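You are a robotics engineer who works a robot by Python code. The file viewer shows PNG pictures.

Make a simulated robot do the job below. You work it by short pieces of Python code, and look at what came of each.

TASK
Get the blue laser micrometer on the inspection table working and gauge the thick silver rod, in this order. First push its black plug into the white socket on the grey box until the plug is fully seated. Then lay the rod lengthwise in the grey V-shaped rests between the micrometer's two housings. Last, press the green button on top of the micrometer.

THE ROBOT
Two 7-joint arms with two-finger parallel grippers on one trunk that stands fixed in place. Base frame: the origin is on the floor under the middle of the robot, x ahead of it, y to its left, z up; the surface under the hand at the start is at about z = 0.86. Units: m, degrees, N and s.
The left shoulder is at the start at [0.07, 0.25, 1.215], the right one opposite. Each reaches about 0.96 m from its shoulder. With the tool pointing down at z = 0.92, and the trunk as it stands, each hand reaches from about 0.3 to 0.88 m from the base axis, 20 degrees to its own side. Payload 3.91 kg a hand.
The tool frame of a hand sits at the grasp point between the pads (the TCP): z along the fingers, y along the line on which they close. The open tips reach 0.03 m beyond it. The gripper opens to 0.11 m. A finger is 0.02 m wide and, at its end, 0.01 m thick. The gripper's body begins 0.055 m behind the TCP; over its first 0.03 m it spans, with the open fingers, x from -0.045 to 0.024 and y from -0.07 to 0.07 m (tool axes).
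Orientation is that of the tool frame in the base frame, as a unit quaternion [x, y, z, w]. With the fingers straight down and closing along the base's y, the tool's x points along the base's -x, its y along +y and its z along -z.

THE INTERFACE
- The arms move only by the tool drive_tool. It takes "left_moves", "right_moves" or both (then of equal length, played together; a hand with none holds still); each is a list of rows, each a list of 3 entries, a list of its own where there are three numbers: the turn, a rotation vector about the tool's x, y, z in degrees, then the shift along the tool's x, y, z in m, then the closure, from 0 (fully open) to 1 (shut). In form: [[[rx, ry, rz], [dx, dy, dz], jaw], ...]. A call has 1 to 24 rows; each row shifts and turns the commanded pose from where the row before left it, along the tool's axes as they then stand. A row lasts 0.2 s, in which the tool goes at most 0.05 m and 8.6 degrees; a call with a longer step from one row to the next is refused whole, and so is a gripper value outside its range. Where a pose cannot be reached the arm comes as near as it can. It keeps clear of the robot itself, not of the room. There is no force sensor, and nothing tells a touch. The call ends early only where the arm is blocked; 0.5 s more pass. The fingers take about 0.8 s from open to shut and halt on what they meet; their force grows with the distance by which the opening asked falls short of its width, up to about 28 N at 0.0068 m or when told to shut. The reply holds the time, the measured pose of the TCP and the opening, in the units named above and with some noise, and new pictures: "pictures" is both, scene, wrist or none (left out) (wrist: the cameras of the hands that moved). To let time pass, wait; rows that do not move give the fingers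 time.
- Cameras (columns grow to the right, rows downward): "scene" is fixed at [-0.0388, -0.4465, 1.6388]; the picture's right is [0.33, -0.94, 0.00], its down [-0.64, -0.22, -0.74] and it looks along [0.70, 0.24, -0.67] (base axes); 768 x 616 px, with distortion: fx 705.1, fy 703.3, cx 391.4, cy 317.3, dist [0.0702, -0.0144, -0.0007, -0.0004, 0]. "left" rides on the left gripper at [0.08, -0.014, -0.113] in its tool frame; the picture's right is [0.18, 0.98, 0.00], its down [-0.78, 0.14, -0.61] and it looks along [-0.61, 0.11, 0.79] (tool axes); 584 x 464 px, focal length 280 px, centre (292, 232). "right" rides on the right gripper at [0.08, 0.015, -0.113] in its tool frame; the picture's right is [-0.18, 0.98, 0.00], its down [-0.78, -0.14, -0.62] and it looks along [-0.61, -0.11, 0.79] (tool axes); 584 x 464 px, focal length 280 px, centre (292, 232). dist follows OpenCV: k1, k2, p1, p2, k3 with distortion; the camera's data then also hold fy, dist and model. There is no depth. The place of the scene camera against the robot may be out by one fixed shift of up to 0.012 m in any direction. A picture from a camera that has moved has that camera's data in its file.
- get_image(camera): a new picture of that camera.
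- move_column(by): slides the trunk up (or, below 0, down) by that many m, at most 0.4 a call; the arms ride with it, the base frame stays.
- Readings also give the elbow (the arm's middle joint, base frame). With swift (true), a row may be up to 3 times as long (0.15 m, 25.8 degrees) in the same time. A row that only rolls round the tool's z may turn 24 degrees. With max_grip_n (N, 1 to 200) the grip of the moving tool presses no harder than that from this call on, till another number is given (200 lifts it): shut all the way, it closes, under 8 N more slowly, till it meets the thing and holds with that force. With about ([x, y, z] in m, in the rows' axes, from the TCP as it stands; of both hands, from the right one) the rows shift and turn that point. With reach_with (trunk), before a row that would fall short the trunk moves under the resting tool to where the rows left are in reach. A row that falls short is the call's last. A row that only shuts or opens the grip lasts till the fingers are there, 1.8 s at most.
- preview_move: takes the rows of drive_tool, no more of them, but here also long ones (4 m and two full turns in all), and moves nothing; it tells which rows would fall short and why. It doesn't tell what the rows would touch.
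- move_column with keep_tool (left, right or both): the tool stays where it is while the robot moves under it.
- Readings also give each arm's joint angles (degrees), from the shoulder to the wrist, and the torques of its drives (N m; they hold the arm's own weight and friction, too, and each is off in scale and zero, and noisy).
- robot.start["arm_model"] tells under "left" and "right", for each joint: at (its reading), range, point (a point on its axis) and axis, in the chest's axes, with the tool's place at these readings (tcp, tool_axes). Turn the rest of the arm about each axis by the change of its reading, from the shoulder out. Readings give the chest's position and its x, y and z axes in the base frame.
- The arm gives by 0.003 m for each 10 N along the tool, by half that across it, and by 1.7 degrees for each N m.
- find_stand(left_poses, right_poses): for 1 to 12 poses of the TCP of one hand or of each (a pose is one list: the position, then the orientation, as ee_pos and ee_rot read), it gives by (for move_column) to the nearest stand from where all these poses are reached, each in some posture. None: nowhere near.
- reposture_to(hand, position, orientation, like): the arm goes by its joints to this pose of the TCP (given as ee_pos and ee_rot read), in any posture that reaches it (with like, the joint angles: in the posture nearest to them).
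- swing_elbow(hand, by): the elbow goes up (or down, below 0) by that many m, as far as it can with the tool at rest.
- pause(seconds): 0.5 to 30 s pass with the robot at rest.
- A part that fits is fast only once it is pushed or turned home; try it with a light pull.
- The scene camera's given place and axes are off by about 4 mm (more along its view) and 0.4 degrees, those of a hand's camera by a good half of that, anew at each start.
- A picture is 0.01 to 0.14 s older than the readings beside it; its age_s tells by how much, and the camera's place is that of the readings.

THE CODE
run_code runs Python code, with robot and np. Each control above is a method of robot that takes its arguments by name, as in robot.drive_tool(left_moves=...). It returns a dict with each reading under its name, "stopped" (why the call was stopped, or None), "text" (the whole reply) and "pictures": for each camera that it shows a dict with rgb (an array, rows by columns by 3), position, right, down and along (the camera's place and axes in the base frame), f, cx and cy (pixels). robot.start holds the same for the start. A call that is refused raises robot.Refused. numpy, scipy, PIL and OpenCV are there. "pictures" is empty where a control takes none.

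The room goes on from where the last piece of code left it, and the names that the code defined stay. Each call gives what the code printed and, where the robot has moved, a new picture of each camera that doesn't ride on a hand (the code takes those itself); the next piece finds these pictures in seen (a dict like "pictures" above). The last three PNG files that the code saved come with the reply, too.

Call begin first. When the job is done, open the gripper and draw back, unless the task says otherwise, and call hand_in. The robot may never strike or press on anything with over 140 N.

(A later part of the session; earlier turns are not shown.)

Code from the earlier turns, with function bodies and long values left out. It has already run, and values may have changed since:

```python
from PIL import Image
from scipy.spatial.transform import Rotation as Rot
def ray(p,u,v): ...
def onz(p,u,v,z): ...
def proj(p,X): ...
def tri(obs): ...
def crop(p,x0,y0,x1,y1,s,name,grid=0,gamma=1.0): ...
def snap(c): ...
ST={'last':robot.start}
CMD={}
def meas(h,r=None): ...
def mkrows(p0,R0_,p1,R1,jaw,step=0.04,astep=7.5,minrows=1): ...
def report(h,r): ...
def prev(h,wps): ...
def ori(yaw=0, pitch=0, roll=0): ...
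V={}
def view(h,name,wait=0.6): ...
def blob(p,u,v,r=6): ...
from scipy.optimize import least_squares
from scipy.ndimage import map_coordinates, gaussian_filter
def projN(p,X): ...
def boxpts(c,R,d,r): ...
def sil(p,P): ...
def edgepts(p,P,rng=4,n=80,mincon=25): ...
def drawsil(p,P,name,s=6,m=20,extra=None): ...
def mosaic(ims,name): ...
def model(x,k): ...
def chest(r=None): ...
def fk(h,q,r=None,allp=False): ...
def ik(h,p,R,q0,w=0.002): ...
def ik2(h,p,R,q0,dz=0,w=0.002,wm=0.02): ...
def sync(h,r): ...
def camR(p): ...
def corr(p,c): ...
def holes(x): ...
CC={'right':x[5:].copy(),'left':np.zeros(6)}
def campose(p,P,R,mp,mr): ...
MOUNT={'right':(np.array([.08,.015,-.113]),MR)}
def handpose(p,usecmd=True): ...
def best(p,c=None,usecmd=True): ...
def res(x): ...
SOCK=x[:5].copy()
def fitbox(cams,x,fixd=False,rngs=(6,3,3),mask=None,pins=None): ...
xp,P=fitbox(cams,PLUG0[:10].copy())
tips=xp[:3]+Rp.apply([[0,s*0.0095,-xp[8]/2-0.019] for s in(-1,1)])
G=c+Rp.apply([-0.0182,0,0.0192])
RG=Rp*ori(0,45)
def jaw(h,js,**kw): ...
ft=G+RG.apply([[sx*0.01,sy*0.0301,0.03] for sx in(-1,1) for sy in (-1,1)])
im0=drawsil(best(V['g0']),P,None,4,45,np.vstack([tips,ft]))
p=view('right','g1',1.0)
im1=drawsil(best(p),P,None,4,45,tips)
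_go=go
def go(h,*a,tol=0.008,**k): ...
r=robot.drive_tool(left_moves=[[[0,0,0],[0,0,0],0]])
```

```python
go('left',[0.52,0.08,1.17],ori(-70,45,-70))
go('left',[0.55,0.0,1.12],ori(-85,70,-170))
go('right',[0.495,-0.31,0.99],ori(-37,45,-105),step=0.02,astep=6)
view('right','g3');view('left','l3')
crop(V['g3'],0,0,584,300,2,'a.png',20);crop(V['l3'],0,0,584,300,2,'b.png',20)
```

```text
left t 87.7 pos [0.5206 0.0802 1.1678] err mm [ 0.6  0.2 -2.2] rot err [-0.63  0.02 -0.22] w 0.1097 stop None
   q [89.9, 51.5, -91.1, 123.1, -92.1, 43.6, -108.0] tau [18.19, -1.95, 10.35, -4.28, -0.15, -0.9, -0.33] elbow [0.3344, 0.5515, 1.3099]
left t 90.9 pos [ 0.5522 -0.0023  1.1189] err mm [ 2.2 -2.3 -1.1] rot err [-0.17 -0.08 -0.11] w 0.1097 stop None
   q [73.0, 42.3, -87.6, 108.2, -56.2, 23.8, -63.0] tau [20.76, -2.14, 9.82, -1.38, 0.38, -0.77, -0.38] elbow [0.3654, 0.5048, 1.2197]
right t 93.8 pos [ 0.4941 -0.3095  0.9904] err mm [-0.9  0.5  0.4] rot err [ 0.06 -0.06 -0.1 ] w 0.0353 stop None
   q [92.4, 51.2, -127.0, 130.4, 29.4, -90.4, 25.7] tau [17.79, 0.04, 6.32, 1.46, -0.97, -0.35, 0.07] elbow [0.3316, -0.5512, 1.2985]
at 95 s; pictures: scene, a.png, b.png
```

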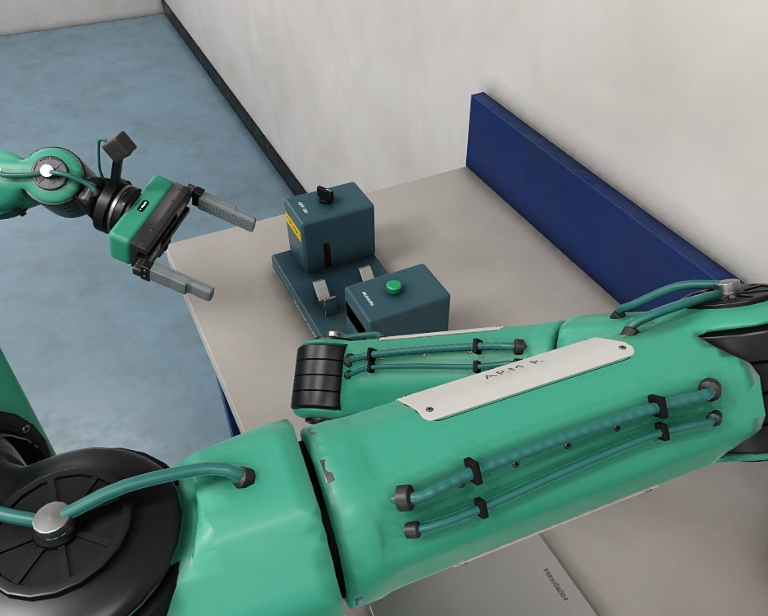

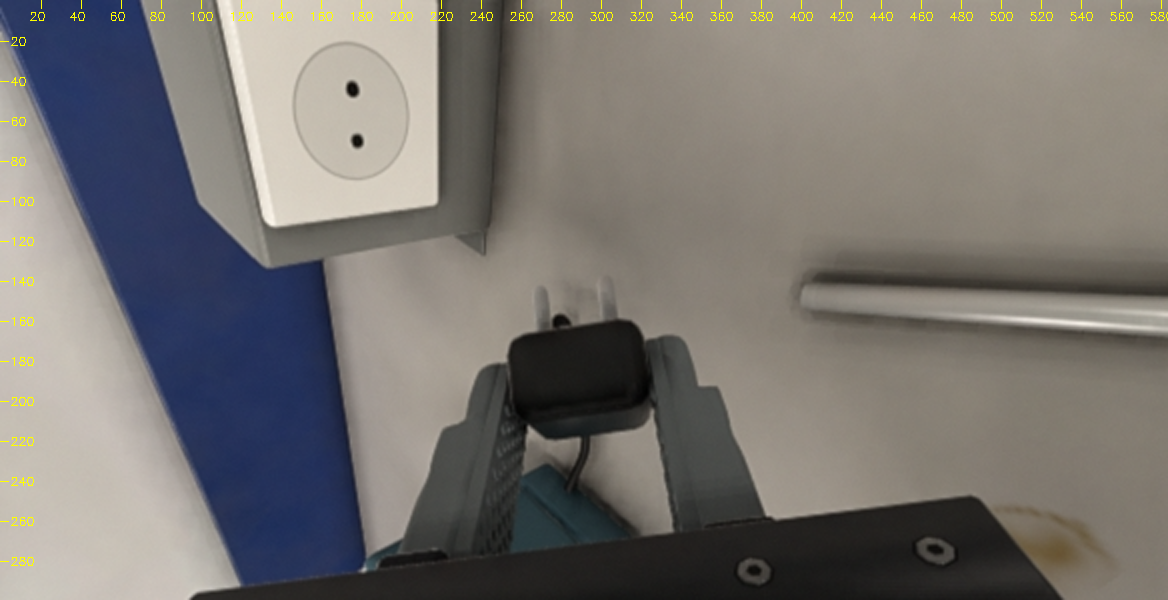

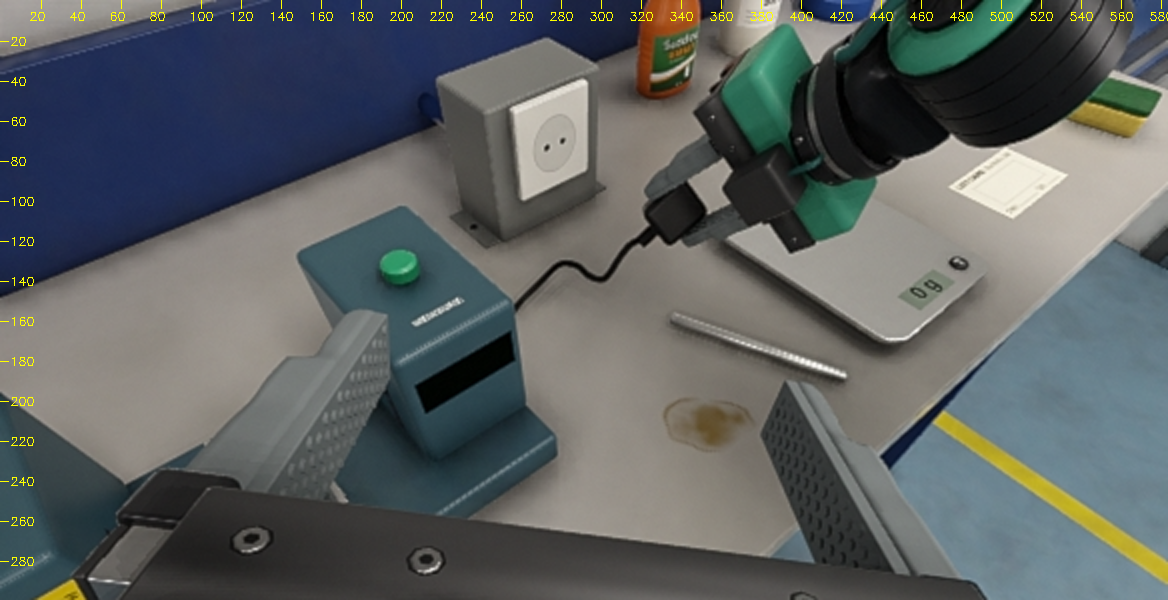

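```python
p=V['g3'];print(p['position'],p['along'],p['down'],p['hR'].as_matrix())
print('right cam in left view',proj(V['l3'],p['position']),'TCP',proj(V['l3'],p['hp']))
crop(V['l3'],260,20,460,160,5,'a.png',10,0.7)
```

```text
[ 0.3862 -0.3292  1.0749] [ 0.7882  0.1753 -0.5898] [0.0889 0.916  0.3911] [[-0.4361 -0.7002  0.5653]
 [-0.8813  0.2051 -0.4257]
 [ 0.1821 -0.6838 -0.7066]]
right cam in left view [450.0705  29.3382] TCP [349.0134  99.2914]
at 95 s; pictures: a.png
```

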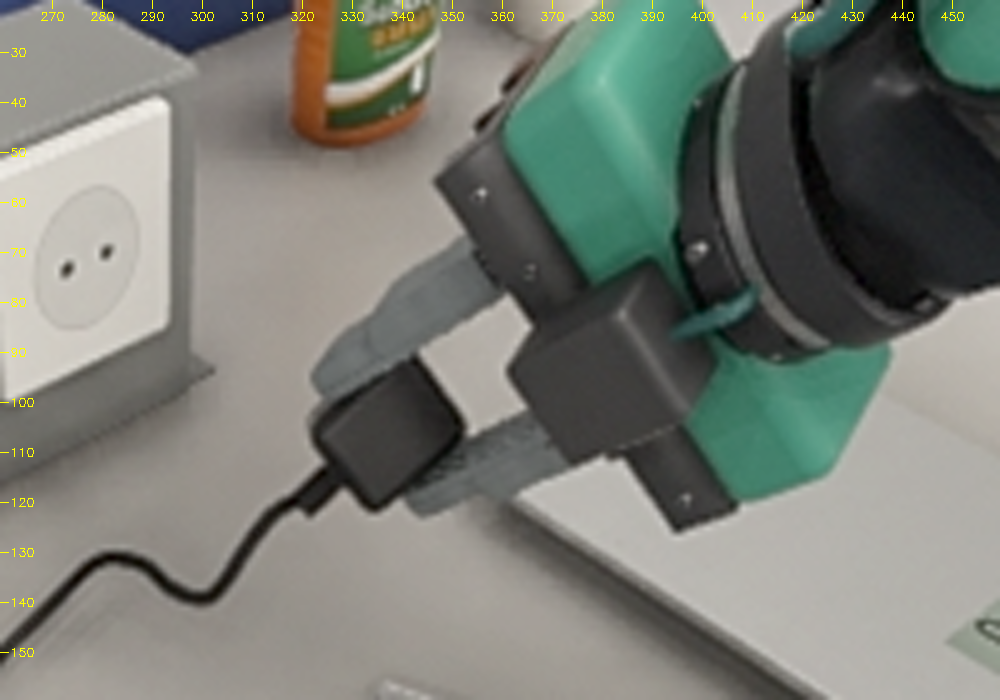

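```python
hS=np.array([1,-1,0])/2**.5;aS=np.array([1,1,0])/2**.5;Z=np.array([0,0,1.])
SC=SOCK[:3].copy()
T0=SC-(0.012+0.0192)*hS+0.0182*Z
go('right',T0-0.055*hS+0.01*Z,ori(-45,45,-170),step=0.02,astep=6)
go('right',T0-0.044*hS,ori(-45,45,-180),step=0.01,astep=4)
view('right','g4',1.0);view('left','l4')
crop(V['g4'],160,40,420,260,4,'a.png',20,.7);crop(V['l4'],0,0,584,300,2,'b.png',20)
prev('left',[([0.60,-0.12,1.11],ori(-85,70,-170)),([0.63,-0.22,1.09],ori(-90,70,-170))])
```

```text
right t 98.3 pos [ 0.5561 -0.3946  0.9749] err mm [-1.7  0.5  1.6] rot err [-0.19 -0.34  0.03] w 0.0353 stop None
   q [93.6, 57.1, -126.1, 117.8, 32.0, -81.4, -45.7] tau [19.08, -0.93, 7.64, 0.69, -0.82, -0.43, 0.06] elbow [0.3025, -0.5793, 1.2967]
right t 99.4 pos [ 0.565  -0.4029  0.9643] err mm [-0.5 -0.1  1. ] rot err [ 0.09  0.32 -0.05] w 0.0353 stop None
   q [93.9, 56.8, -127.1, 115.8, 32.5, -79.1, -56.3] tau [18.6, -0.23, 7.37, 0.64, -0.92, -0.35, 0.05] elbow [0.303, -0.5809, 1.2964]
every row is in reach
at 101 s; pictures: scene, a.png, b.png
```

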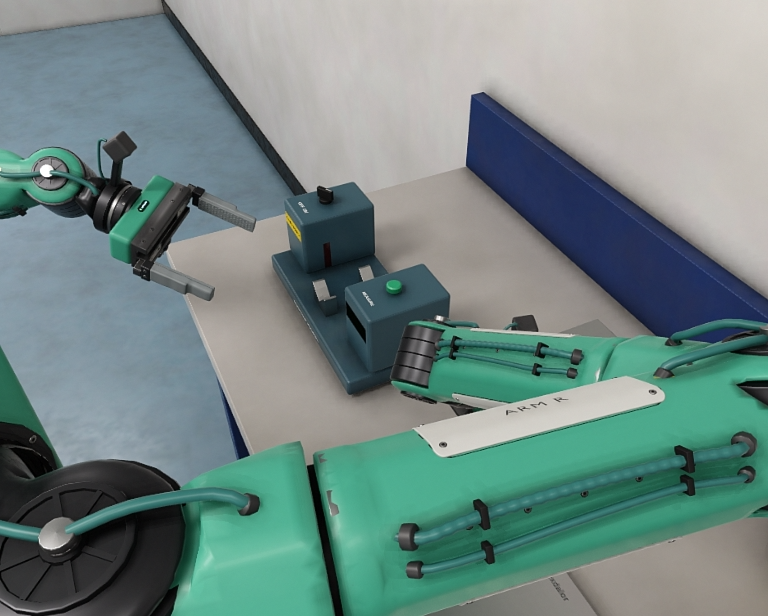

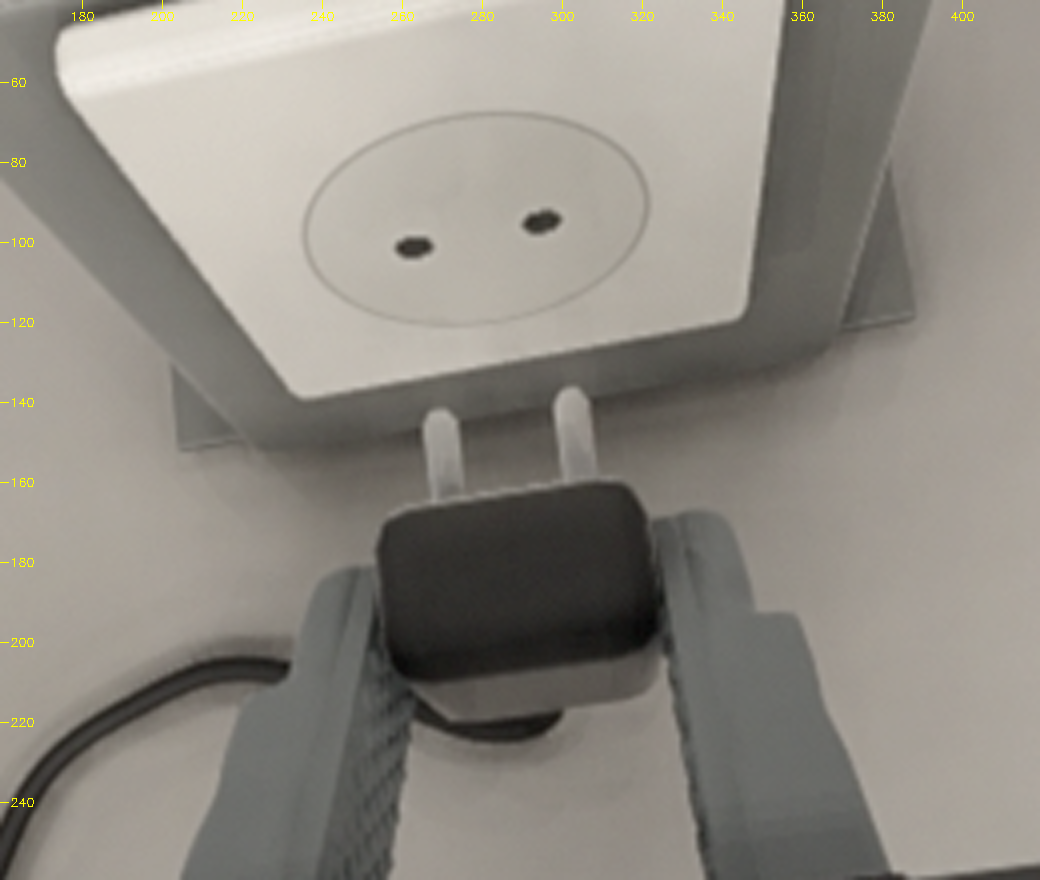

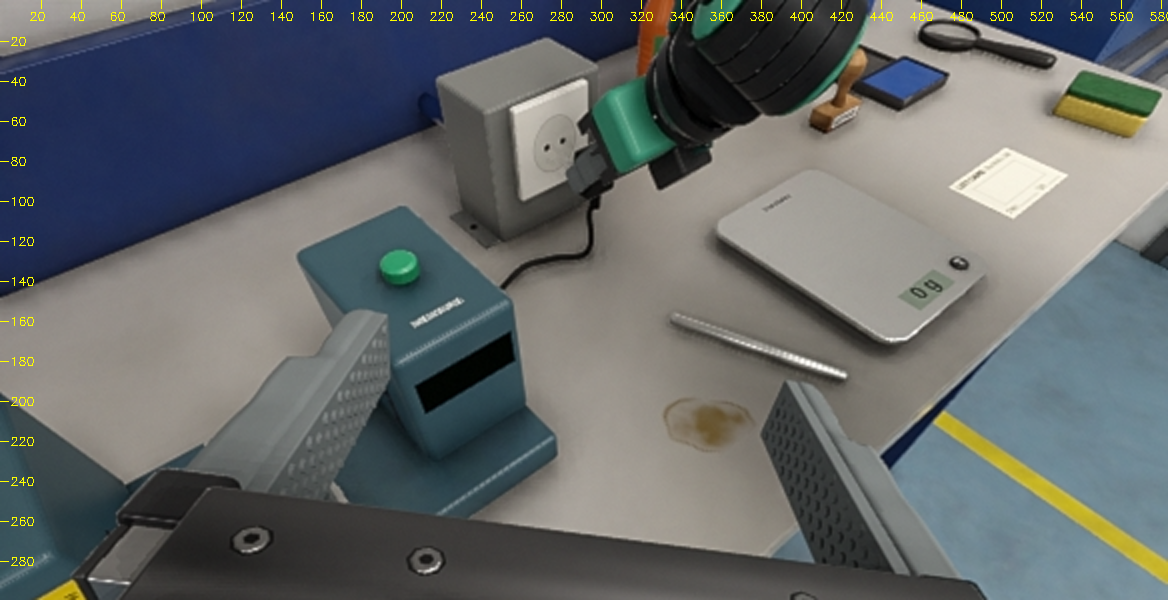

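```python
def toolcam(p):
    return corr(campose(p,np.zeros(3),Rot.identity(),*MOUNT[p['hand']]),CC[p['hand']])
D=xp[6:].copy()
def plugpts(x): return boxpts(x[:3],Rot.from_rotvec(x[3:6]),D[:3],D[3])
def plugtips(x,L=0.019): return x[:3]+Rot.from_rotvec(x[3:6]).apply([[0,s*0.0095,-D[2]/2-L] for s in(-1,1)])
Pg,Rg=handpose(V['g0'])
x0=np.r_[Rg.inv().apply(xp[:3]-Pg),(Rg.inv()*Rot.from_rotvec(xp[3:6])).as_rotvec()]
def show(x):
    R=Rot.from_rotvec(x[3:6]);nom=ori(0,45).inv()
    print('c',x[:3]*1000,'rot vs nominal (plug xyz)',np.degrees((nom.inv()*R).as_rotvec()).round(2),'tipmid',plugtips(x).mean(0)*1000)
show(x0)
def edgeabs(p,P,rng,n=120):
    poly,eq=sil(p,P);poly=np.vstack([poly,poly[:1]])
    s=np.r_[0,np.cumsum(np.linalg.norm(np.diff(poly,axis=0),axis=1))]
    g=p['rgb'].astype(float).mean(2);out=[]
    for t in np.linspace(0,s[-1],n,endpoint=False):
        q=np.array([np.interp(t,s,poly[:,0]),np.interp(t,s,poly[:,1])])
        nn=eq[np.argmax(eq[:,:2]@q+eq[:,2]),:2]
        ts=np.arange(-rng,rng+.01,.1);pts=q+ts[:,None]*nn
        v=map_coordinates(g,[pts[:,1],pts[:,0]],order=1)
        d=gaussian_filter(np.gradient(v),4);k=np.argmax(d)
        if v[-1]-v[0]>25 and 3<k<len(ts)-4: out.append(pts[k])
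    return np.array(out)
def fithand(p,x,prior=None,rngs=(4,2.5,2.5)):
    cam=toolcam(p);xs=x.copy()
    for rng in rngs:
        e=edgeabs(cam,plugpts(x),rng)
        def res(x):
            _,eq=sil(cam,plugpts(x))
            dr=(Rot.from_rotvec(x[3:6])*ori(0,45)).as_rotvec()
            return np.r_[(e@eq[:,:2].T+eq[:,2]).max(1),dr[[0,2]]/0.01,(x[:3]-xs[:3])/0.003]
        s=least_squares(res,x,loss='soft_l1',f_scale=0.3,x_scale=[.001]*3+[.02]*3);x=s.x
    show(x);print('   n',len(e),np.median(abs(s.fun)))
    return x
XH={};ims=[]
for k in ['g0','g1','g2','g3','g4']:
    print(k);XH[k]=fithand(V[k],x0.copy());ims.append(drawsil(toolcam(V[k]),plugpts(XH[k]),None,5,28,plugtips(XH[k])))
mosaic(ims[:3],'a.png');mosaic(ims[3:],'b.png')
```

```text
c [ 0.7891 -0.1187 26.4781] rot vs nominal (plug xyz) [-0.36  0.2  -0.07] tipmid [22.6875 -0.3106 48.2263]
g0
c [ 1.1016 -0.3402 25.744 ] rot vs nominal (plug xyz) [ 0.07 -0.05 -0.02] tipmid [22.9082 -0.305  47.5851]
   n 108 0.09945633858410474
g1
c [ 0.5245  0.3057 26.337 ] rot vs nominal (plug xyz) [ 0.13 -0.57 -0.09] tipmid [22.13    0.3735 48.3769]
   n 76 0.13209013950381632
g2
c [ 0.617   0.5056 26.1386] rot vs nominal (plug xyz) [ 0.05 -0.28 -0.09] tipmid [22.3326  0.5298 48.0702]
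   n 74 0.19265409394307653
g3
c [ 0.4183  0.4055 26.5182] rot vs nominal (plug xyz) [ 0.36 -0.2  -0.37] tipmid [22.1631  0.6011 48.42  ]
   n 91 0.12584157704424892
g4
c [ 0.3424  0.5006 26.3065] rot vs nominal (plug xyz) [ 0.33  0.1  -0.4 ] tipmid [22.203   0.6806 48.0928]
   n 76 0.14848859961199423
at 101 s; pictures: a.png, b.png
```

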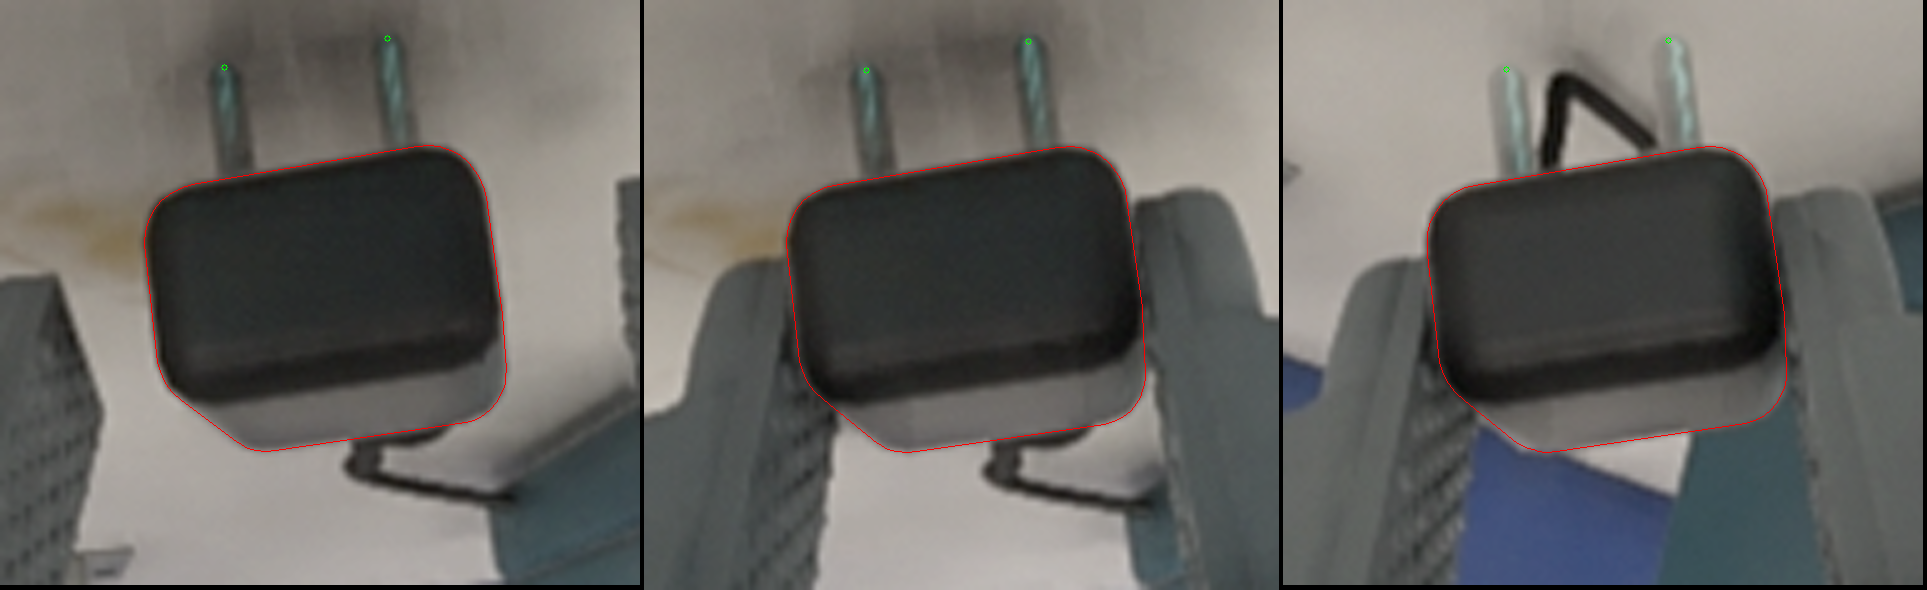

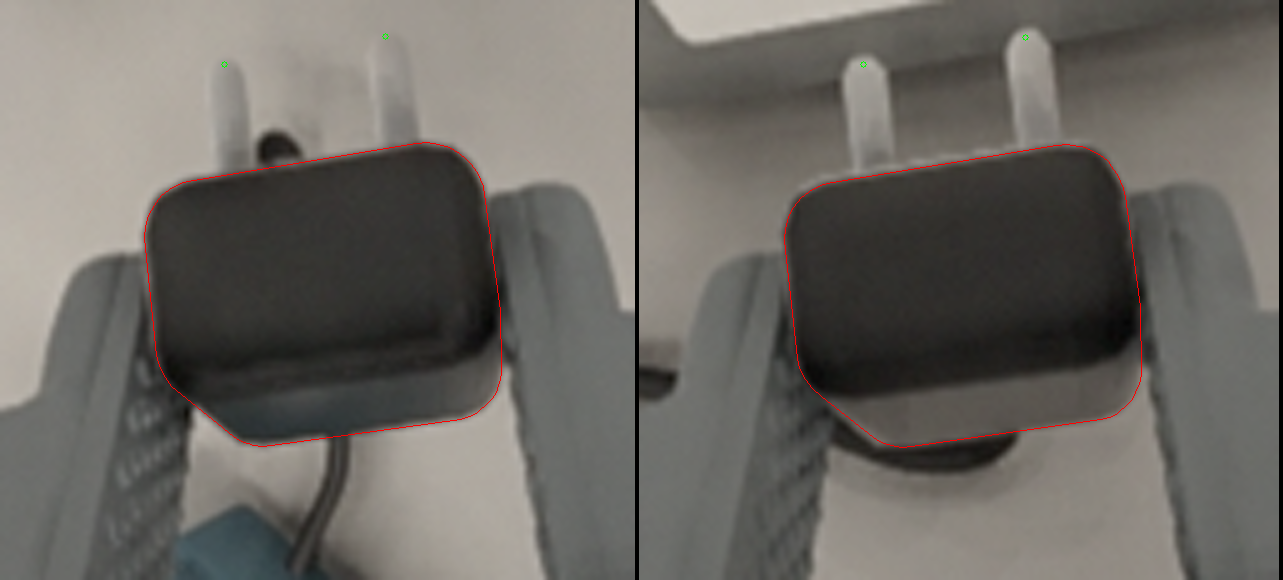

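```python
TIP=np.array([0.0224,0.0006,0.0484]);RI=ori(-45,45,-180)
def tcp_for(gap,da=0,dz=0): return SC-gap*hS+da*aS+dz*Z-RI.apply(TIP)
def check(name):
    p=view('right',name,0.8);cam=toolcam(p)
    hs=holes(SOCK);b=best(p)
    uv=np.array([blob(p,*q,r=6) for q in projN(b,hs)])
    print('hole px',uv.round(2).tolist(),'pred',projN(b,hs).round(2).tolist())
    P,R=handpose(p)
    tip=P+R.apply(TIP)
    X=np.array([onz(b,*q,SC[2]) for q in uv]);d=X.mean(0)-tip
    print('holes - tip: along %.2f lateral %.2f up %.2f mm; spacing %.2f'%(d@hS*1e3,d@aS*1e3,d[2]*1e3,np.linalg.norm(X[0]-X[1])*1e3))
    return p
check('g4b')
go('right',tcp_for(0.005),RI,step=0.005)
p=check('g5');report('right',ST['last'])
crop(p,220,90,360,230,7,'a.png',10,.8)
```

```text
hole px [[295.0, 95.09], [263.11, 101.43]] pred [[294.85, 96.55], [263.31, 102.74]]
holes - tip: along 26.62 lateral 0.58 up -0.69 mm; spacing 19.25
right t 103.2 pos [ 0.5801 -0.4165  0.9661] err mm [-0.1  0.2  2.6] rot err [ 0.17  0.24 -0.05] w 0.0353 stop None
   q [94.2, 57.4, -126.8, 112.9, 33.1, -76.6, -58.6] tau [18.93, -1.13, 7.84, -0.18, -0.89, -0.29, -0.01] elbow [0.2977, -0.5793, 1.2968]
hole px [[301.36, 129.97], [269.16, 135.84]] pred [[301.03, 129.96], [269.01, 135.77]]
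holes - tip: along 4.99 lateral -0.33 up -1.21 mm; spacing 19.13
right t 104.0 pos [ 0.5801 -0.4164  0.966 ] err mm [-0.1  0.3  2.5] rot err [ 0.17  0.24 -0.05] w 0.0353 stop None
   q [94.2, 57.3, -126.8, 112.9, 33.1, -76.6, -58.6] tau [19.42, -0.92, 7.73, 0.14, -0.83, -0.38, 0.03] elbow [0.2986, -0.5779, 1.2981]
at 104 s; pictures: scene, a.png
```

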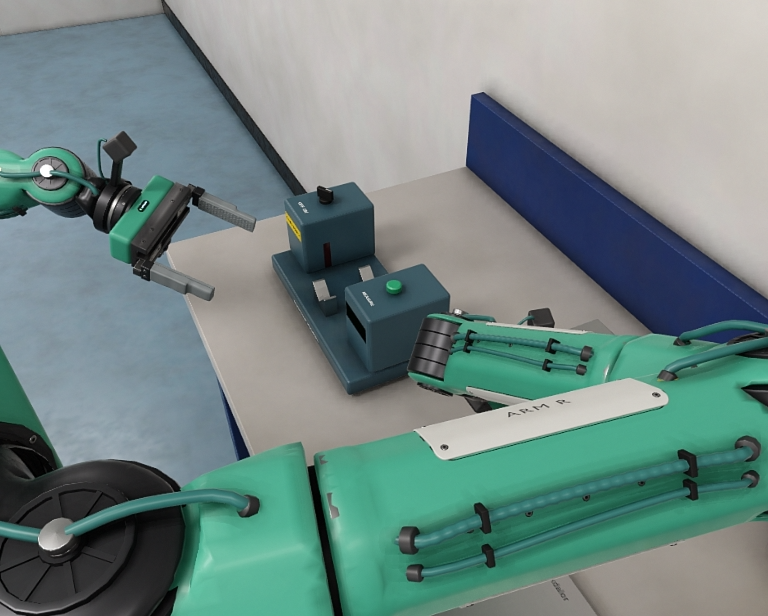

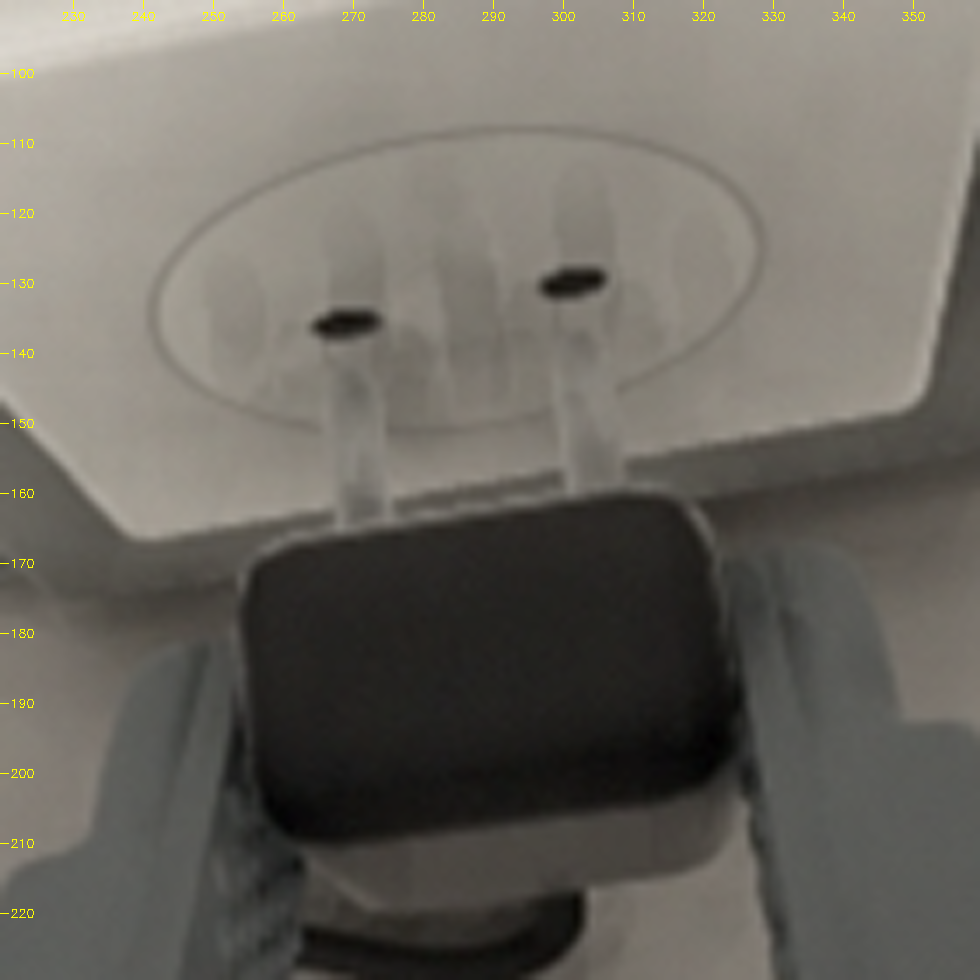

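```python
def planefit(p,uv):
    # distance of the face from the pin tips, from the picture alone (holes taken at the pins' height)
    cam=toolcam(p);nz=RI.inv().apply(Z);hh=RI.inv().apply(hS);aa=RI.inv().apply(aS);X=[]
    for q in uv:
        o,d=ray(cam,*q);X.append(o+d*((TIP-o)@nz)/(d@nz))
    d=np.mean(X,0)-TIP;return d@hh*1e3,d@aa*1e3
DZ=-0.0004;DA=-0.0002
go('right',tcp_for(0.001,DA,DZ),RI,step=0.002)
go('right',tcp_for(-0.004,DA,DZ),RI,step=0.001)
p=view('right','g6',0.6);report('right',ST['last'])
x=fithand(p,XH['g4'].copy())
crop(p,220,90,360,230,7,'a.png',10,.8)
print(projN(best(p),holes(SOCK)))
```

```text
right t 104.8 pos [ 0.5818 -0.4202  0.9643] err mm [-1.1 -0.6  1.2] rot err [ 0.17  0.24 -0.05] w 0.0353 stop None
   q [94.2, 57.5, -126.8, 112.5, 33.0, -76.1, -59.0] tau [19.82, -0.25, 7.73, 0.06, -0.81, -0.31, 0.01] elbow [0.3009, -0.58, 1.2962]
right t 106.3 pos [ 0.5848 -0.4235  0.9628] err mm [-1.6 -0.3 -0.3] rot err [ 0.12  0.27 -0.19] w 0.0353 stop None
   q [94.1, 57.5, -126.7, 111.8, 33.1, -75.7, -59.4] tau [19.39, -0.78, 7.47, -0.47, -0.81, -0.25, 0.03] elbow [0.2961, -0.58, 1.2987]
right t 106.9 pos [ 0.5848 -0.4236  0.9628] err mm [-1.6 -0.4 -0.3] rot err [ 0.03  0.18 -0.07] w 0.0353 stop None
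   q [94.1, 57.5, -126.7, 111.8, 33.1, -75.7, -59.4] tau [18.91, -0.19, 7.37, -0.09, -0.76, -0.27, 0.04] elbow [0.2961, -0.58, 1.2987]
c [ 0.4269  0.5291 26.2475] rot vs nominal (plug xyz) [ 0.27 -0.12 -0.39] tipmid [22.2057  0.6755 48.1158]
   n 78 0.18550898617300504
[[302.0385 142.9235]
 [269.5521 148.6636]]
at 107 s; pictures: scene, a.png
```

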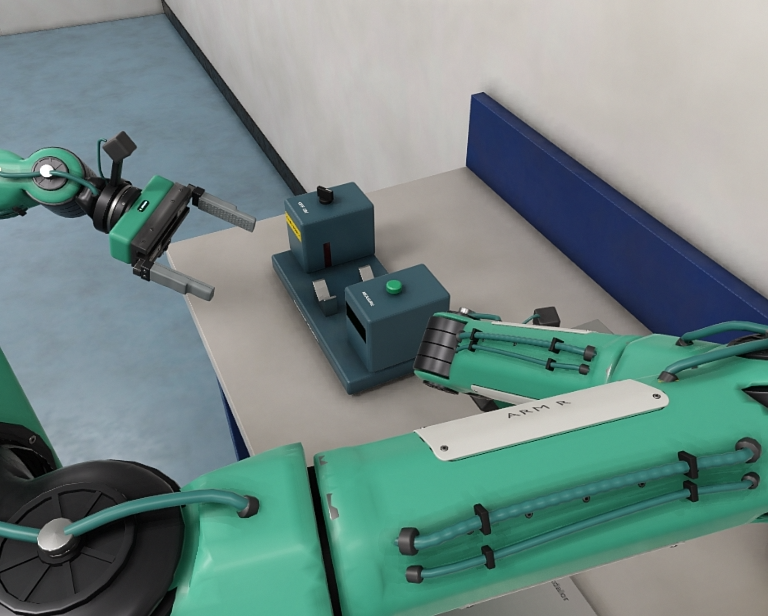

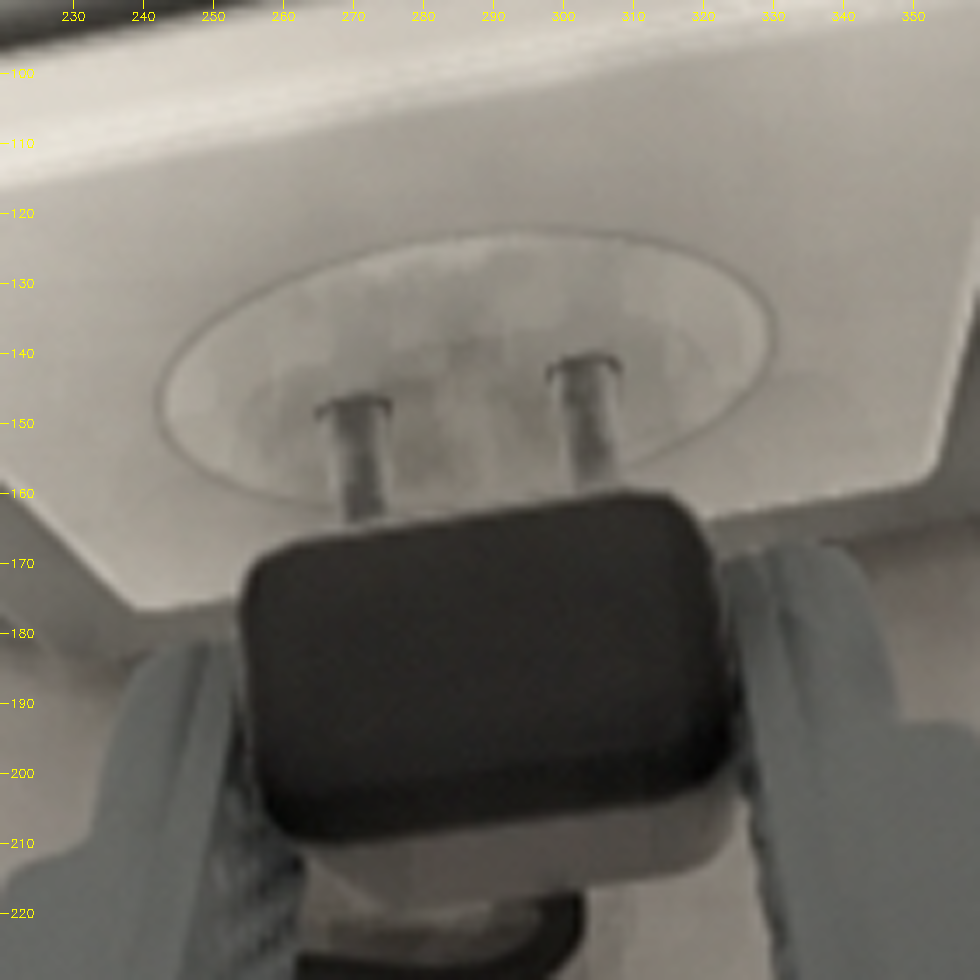

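```python
ims=[]
for g in [-0.011,-0.016,-0.0195]:
    go('right',tcp_for(g,DA,DZ),RI,step=0.0015,quiet=True)
    p=view('right','i%d'%round(-g*1000),0.6);report('right',ST['last'])
    x=fithand(p,XH['g4'].copy())
    P_,R_=handpose(p,False);print('depth by readings',(P_+R_.apply(TIP)-SC)@hS*1000)
    crop(p,220,100,360,240,4,'t.png',10,.8);ims.append(np.array(Image.open('t.png')))
mosaic(ims,'a.png')
```

```text
right t 108.7 pos [ 0.5879 -0.4263  0.9634] err mm [-3.5  1.8  0.3] rot err [0.3  0.51 0.23] w 0.0353 stop None
   q [94.3, 57.8, -126.5, 111.1, 33.6, -74.7, -60.4] tau [21.07, 1.3, 7.94, -3.34, -1.58, -0.85, 0.05] elbow [0.2986, -0.5788, 1.2941]
c [ 0.7236  0.6136 25.8386] rot vs nominal (plug xyz) [ 0.45  0.07 -0.56] tipmid [22.573   0.8571 47.6355]
   n 77 0.21860261207211806
depth by readings 6.4120186439722655
right t 110.3 pos [ 0.5922 -0.4304  0.9649] err mm [-2.7  1.2  1.8] rot err [0.09 0.44 0.03] w 0.0353 stop None
   q [94.2, 57.6, -126.4, 110.2, 33.7, -74.4, -60.8] tau [20.35, 0.31, 7.87, -3.11, -1.5, -0.48, 0.1] elbow [0.2964, -0.5771, 1.2999]
c [ 1.7282  1.0014 24.1283] rot vs nominal (plug xyz) [ 0.55  1.05 -0.71] tipmid [23.9474  1.3014 45.5475]
   n 79 0.2493701464927227
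depth by readings 12.311574970102772
right t 111.7 pos [ 0.5925 -0.4291  0.9651] err mm [-4.9  5.   2. ] rot err [0.21 0.55 0.19] w 0.0353 stop None
   q [94.2, 57.7, -126.4, 109.9, 33.9, -74.1, -61.2] tau [23.06, 1.3, 9.11, -5.92, -2.63, -1.05, 0.09] elbow [0.2965, -0.5799, 1.2947]
c [ 1.3038  0.8725 24.9838] rot vs nominal (plug xyz) [ 0.23  0.26 -0.3 ] tipmid [23.2248  0.9941 46.7098]
   n 81 0.26684009437626344
depth by readings 13.393098061009697
at 112 s; pictures: scene, t.png, a.png
```

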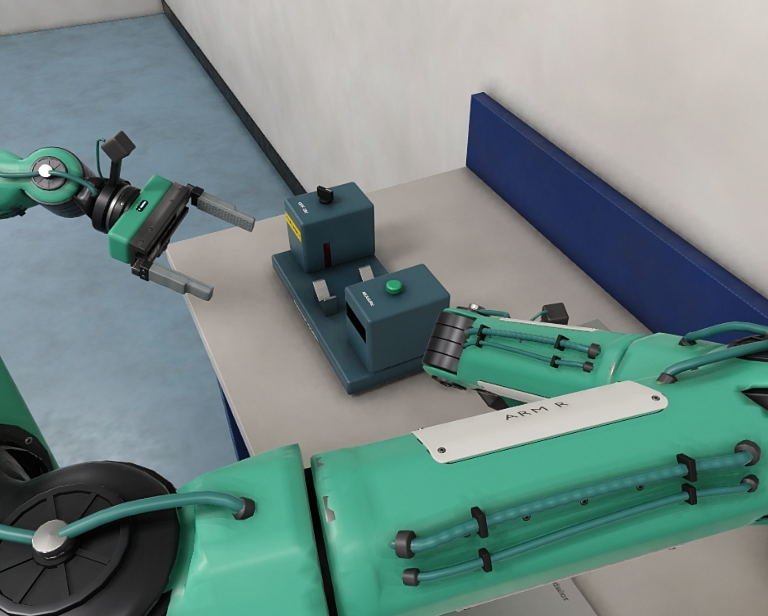

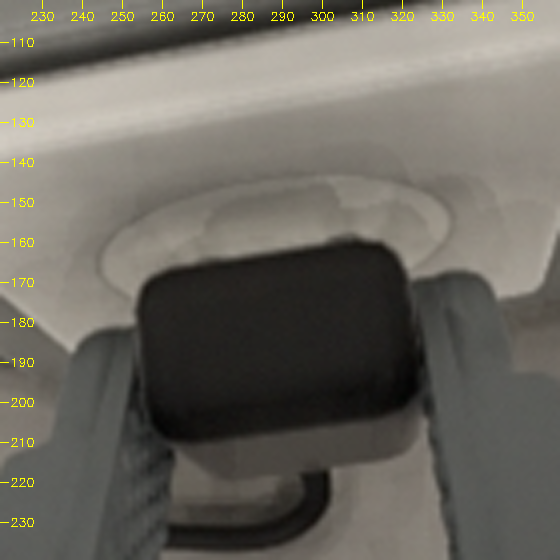

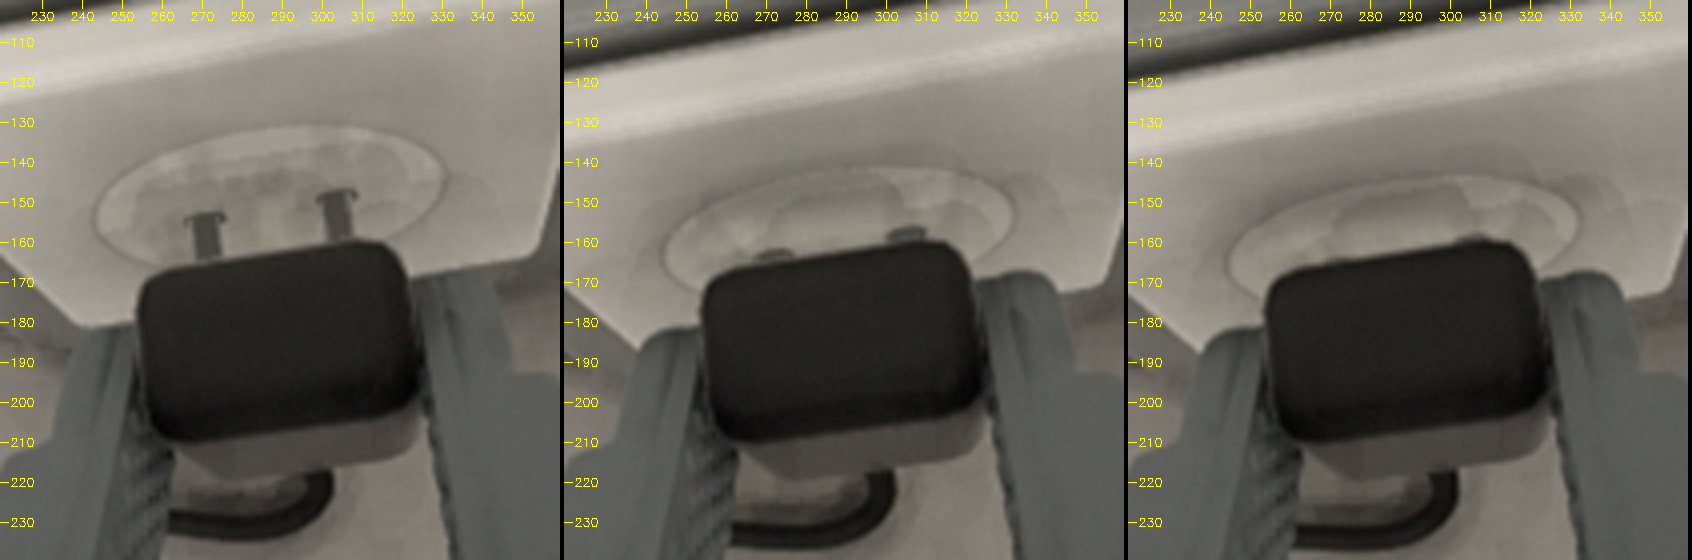

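```python
def jac(h,q):
    P0,R0_=fk(h,q);J=np.zeros((6,7))
    for i in range(7):
        qq=np.array(q,float);qq[i]+=0.05;P,R=fk(h,qq)
        J[:3,i]=(P-P0)/np.radians(.05);J[3:,i]=(R*R0_.inv()).as_rotvec()/np.radians(.05)
    return J
def force(h,tau0,r=None):
    r=r or ST['last'];J=jac(h,r[h+'_joint angles'])[:3]
    w=1/np.array([.8,.8,.5,.5,.12,.12,.1])
    return np.linalg.lstsq(J.T*w[:,None],(np.array(r[h+'_joint torques'])-tau0)*w,rcond=None)[0]
TAU0=np.array([19.4,-0.6,7.6,-0.1,-0.81,-0.3,0.02])
def ringtop(p):
    g=gaussian_filter(p['rgb'].astype(float).mean(2),(0.5,1.5));o=[]
    for u in (280,290,300,310):
        col=g[125:165,u];d2=np.diff(col,2);o.append(None)
    return o
def edge_depth(p):
    # row of the plate's front upper edge / box gap in fixed columns
    g=p['rgb'].astype(float).mean(2);o=[]
    for u in (250,270,290):
        col=gaussian_filter(g[70:135,u-2:u+3].mean(1),0.8);d=np.gradient(col);k=np.argmax(d)
        o.append(70+k+(d[k-1]-d[k+1])/(2*(d[k-1]-2*d[k]+d[k+1])))
    return np.round(o,2)
for k in ['g5','g6','i11','i16','i20']:
    if k in V: print(k,edge_depth(V[k]))
F=force('right',TAU0);print('F',F@hS,F@aS,F[2])
ims=[]
for g in [-0.0225,-0.0255]:
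    go('right',tcp_for(g,DA,DZ),RI,step=0.001,quiet=True,tol=0.02)
    p=view('right','i%d'%round(-g*1000),0.6);report('right',ST['last'])
    F=force('right',TAU0);print('F',F@hS,F@aS,F[2],edge_depth(p))
    P_,R_=handpose(p,False);print('depth by readings',(P_+R_.apply(TIP)-SC)@hS*1000)
    crop(p,220,100,360,240,5,'t.png',10,.8);ims.append(np.array(Image.open('t.png')))
mosaic(ims,'t.png')
```

```text
g5 [ 75.45  71.5  109.36]
g6 [91.39 87.44 83.18]
i11 [100.64  96.51  92.67]
i16 [112.24 108.27 104.37]
i20 [114.66 111.   107.26]
F 13.678699383153765 1.3877410179650937 0.9393714277283463
right t 113.1 pos [ 0.5931 -0.431   0.9646] err mm [-6.4  5.2  1.5] rot err [0.29 0.63 0.08] w 0.0353 stop None
   q [94.2, 57.7, -126.3, 109.6, 34.2, -73.7, -61.6] tau [24.48, 1.98, 9.81, -7.89, -3.34, -1.2, 0.07] elbow [0.2964, -0.5775, 1.2999]
F 18.601829836104997 2.46884153854493 1.1862828159256233 [117.35 113.37 109.65]
depth by readings 14.025374352293069
right t 114.5 pos [ 0.5934 -0.4313  0.9648] err mm [-8.2  7.1  1.7] rot err [0.34 0.77 0.1 ] w 0.0353 stop None
   q [94.2, 57.8, -126.2, 109.5, 34.3, -73.6, -61.8] tau [25.82, 3.0, 10.05, -8.59, -3.74, -1.24, 0.02] elbow [0.2964, -0.5775, 1.2999]
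F 20.859132858555927 2.993288560872422 1.720381354111418 [118.42 114.4  110.67]
depth by readings 14.425328831939337
at 115 s; pictures: scene, t.png
```

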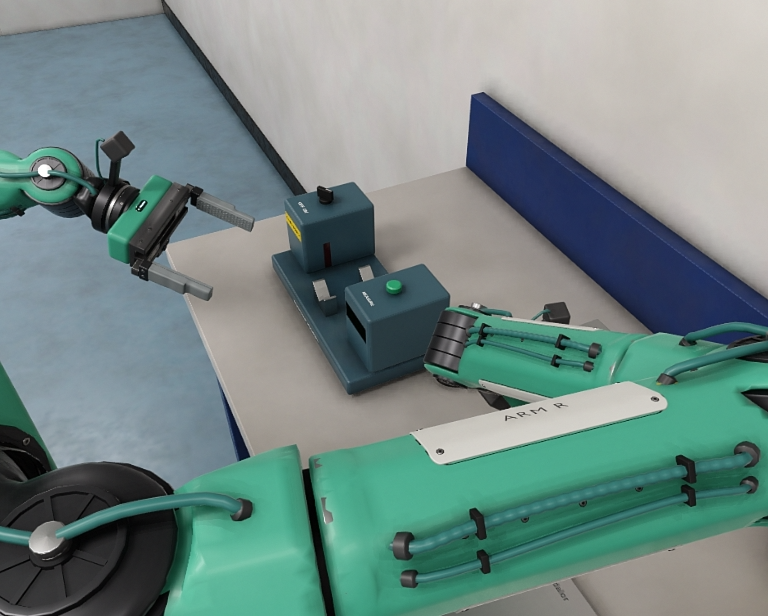

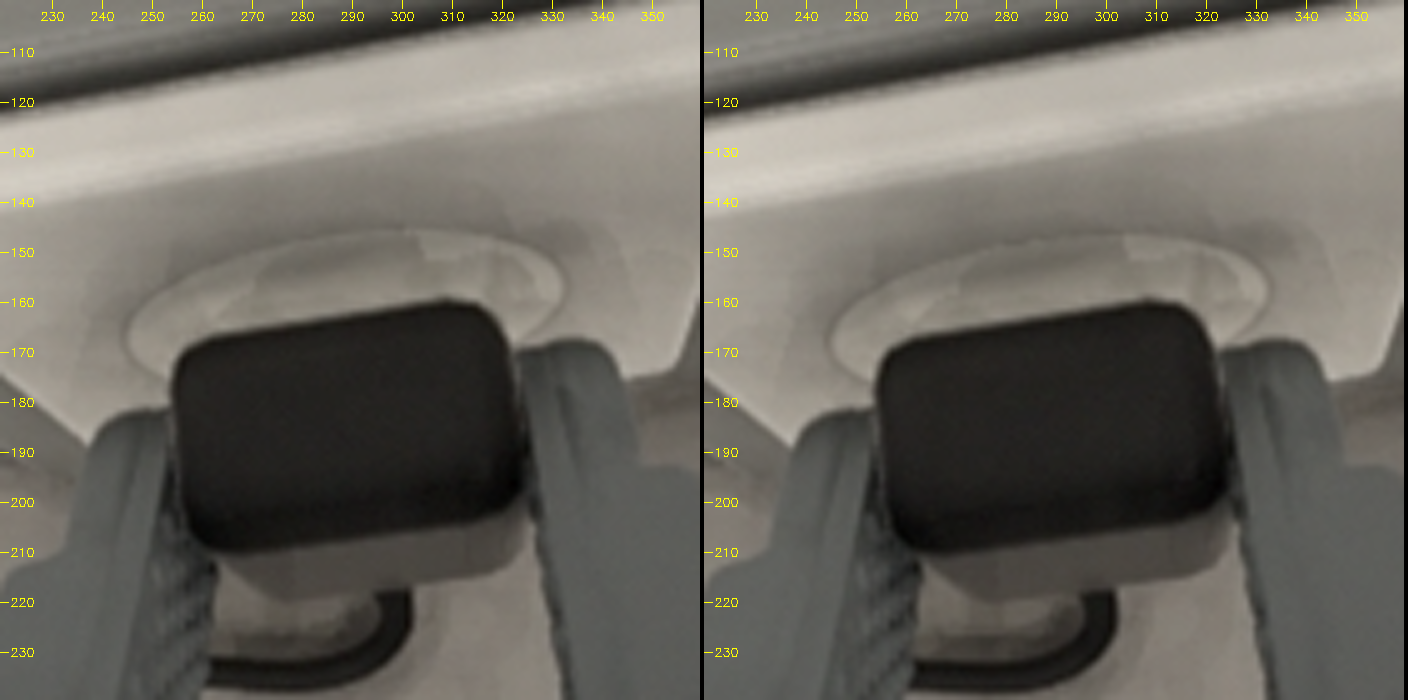

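```python
def pushto(g,da,dz,pit,name):
    R=Rot.from_rotvec(-aS*np.radians(pit))*RI
    p_=SC-g*hS+da*aS+dz*Z-R.apply(TIP)
    go('right',p_,R,step=0.001,quiet=True,tol=0.03)
    p=view('right',name,0.5);report('right',ST['last'])
    F=force('right',TAU0);print('F',np.round([F@hS,F@aS,F[2]],1),edge_depth(p))
    P_,R_=handpose(p,False);print('depth by readings',(P_+R_.apply(TIP)-SC)@hS*1000)
    crop(p,220,100,360,240,5,'t.png',10,.8);return np.array(Image.open('t.png'))
ims=[pushto(-0.026,-0.001,-0.0012,0.5,'j1'),pushto(-0.0295,-0.0012,-0.0015,0.6,'j2')]
mosaic(ims,'t.png')
```

```text
right t 115.6 pos [ 0.5933 -0.4316  0.9635] err mm [-8.   7.6  1.6] rot err [0.71 1.   0.26] w 0.0353 stop None
   q [94.1, 57.9, -126.2, 109.5, 34.2, -73.3, -61.9] tau [24.88, 3.42, 9.43, -10.07, -3.67, -1.54, 0.06] elbow [0.2972, -0.5796, 1.2951]
F [23.4  1.8 -0.1] [119.3  115.41 111.84]
depth by readings 14.702350331146661
right t 117.1 pos [ 0.5963 -0.435   0.9639] err mm [-7.3  6.8  2.4] rot err [0.23 0.52 0.39] w 0.0353 stop None
   q [93.9, 57.8, -126.3, 109.0, 33.3, -73.3, -61.6] tau [23.04, 3.33, 8.33, -9.0, -2.99, -1.25, 0.01] elbow [0.2972, -0.5796, 1.2951]
F [20.9  1.4 -2.7] [127.14 123.37 119.87]
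depth by readings 19.098660112600893
at 117 s; pictures: scene, t.png
```

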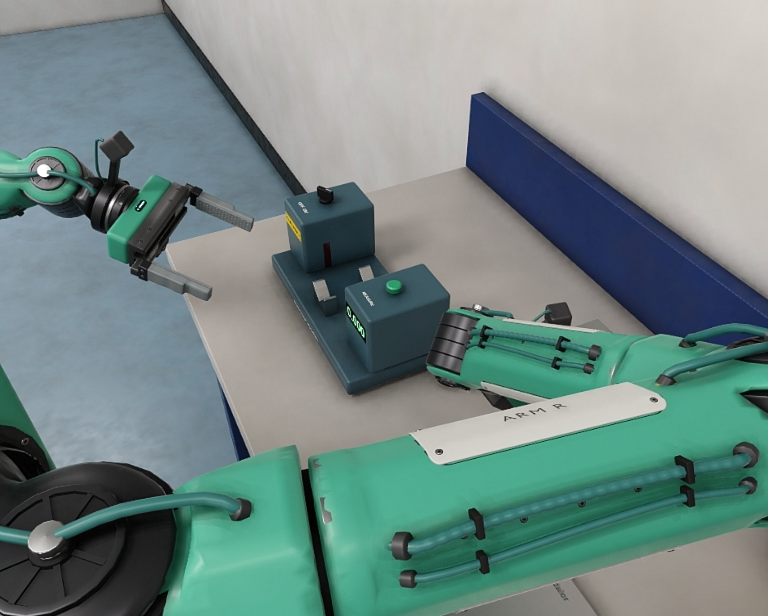

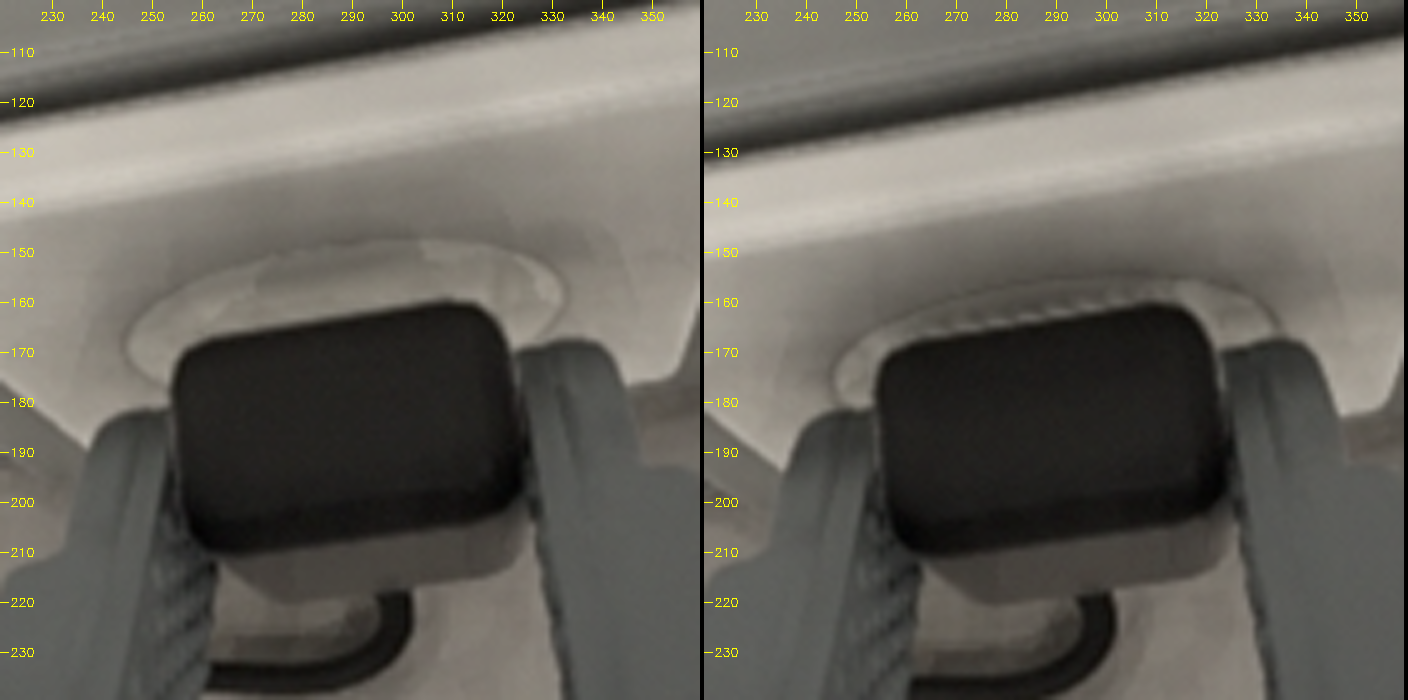

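```python
ims=[pushto(-0.0325,-0.0012,-0.0012,0.6,'j3'),pushto(-0.035,-0.0012,-0.0012,0.6,'j4')]
mosaic(ims,'t.png')
```

```text
right t 118.5 pos [ 0.5964 -0.4351  0.9639] err mm [-9.3  8.8  2.1] rot err [0.27 0.62 0.37] w 0.0353 stop None
   q [93.9, 57.8, -126.2, 108.8, 33.6, -73.1, -61.9] tau [26.6, 3.49, 10.28, -11.78, -4.19, -1.6, -0.04] elbow [0.2953, -0.5804, 1.2972]
F [27.2  3.   0.4] [127.45 123.98 120.24]
depth by readings 19.39049763463216
right t 119.7 pos [ 0.5994 -0.436   0.9632] err mm [-8.1  9.7  1.4] rot err [0.35 0.59 0.18] w 0.0354 stop None
   q [93.8, 57.8, -126.2, 108.4, 33.7, -72.8, -62.0] tau [26.02, 3.41, 9.83, -11.92, -4.13, -1.52, -0.11] elbow [0.2984, -0.5793, 1.2951]
F [27.8  3.1 -1. ] [131.89 128.38 124.91]
depth by readings 21.902276382315534
at 120 s; pictures: scene, t.png
```

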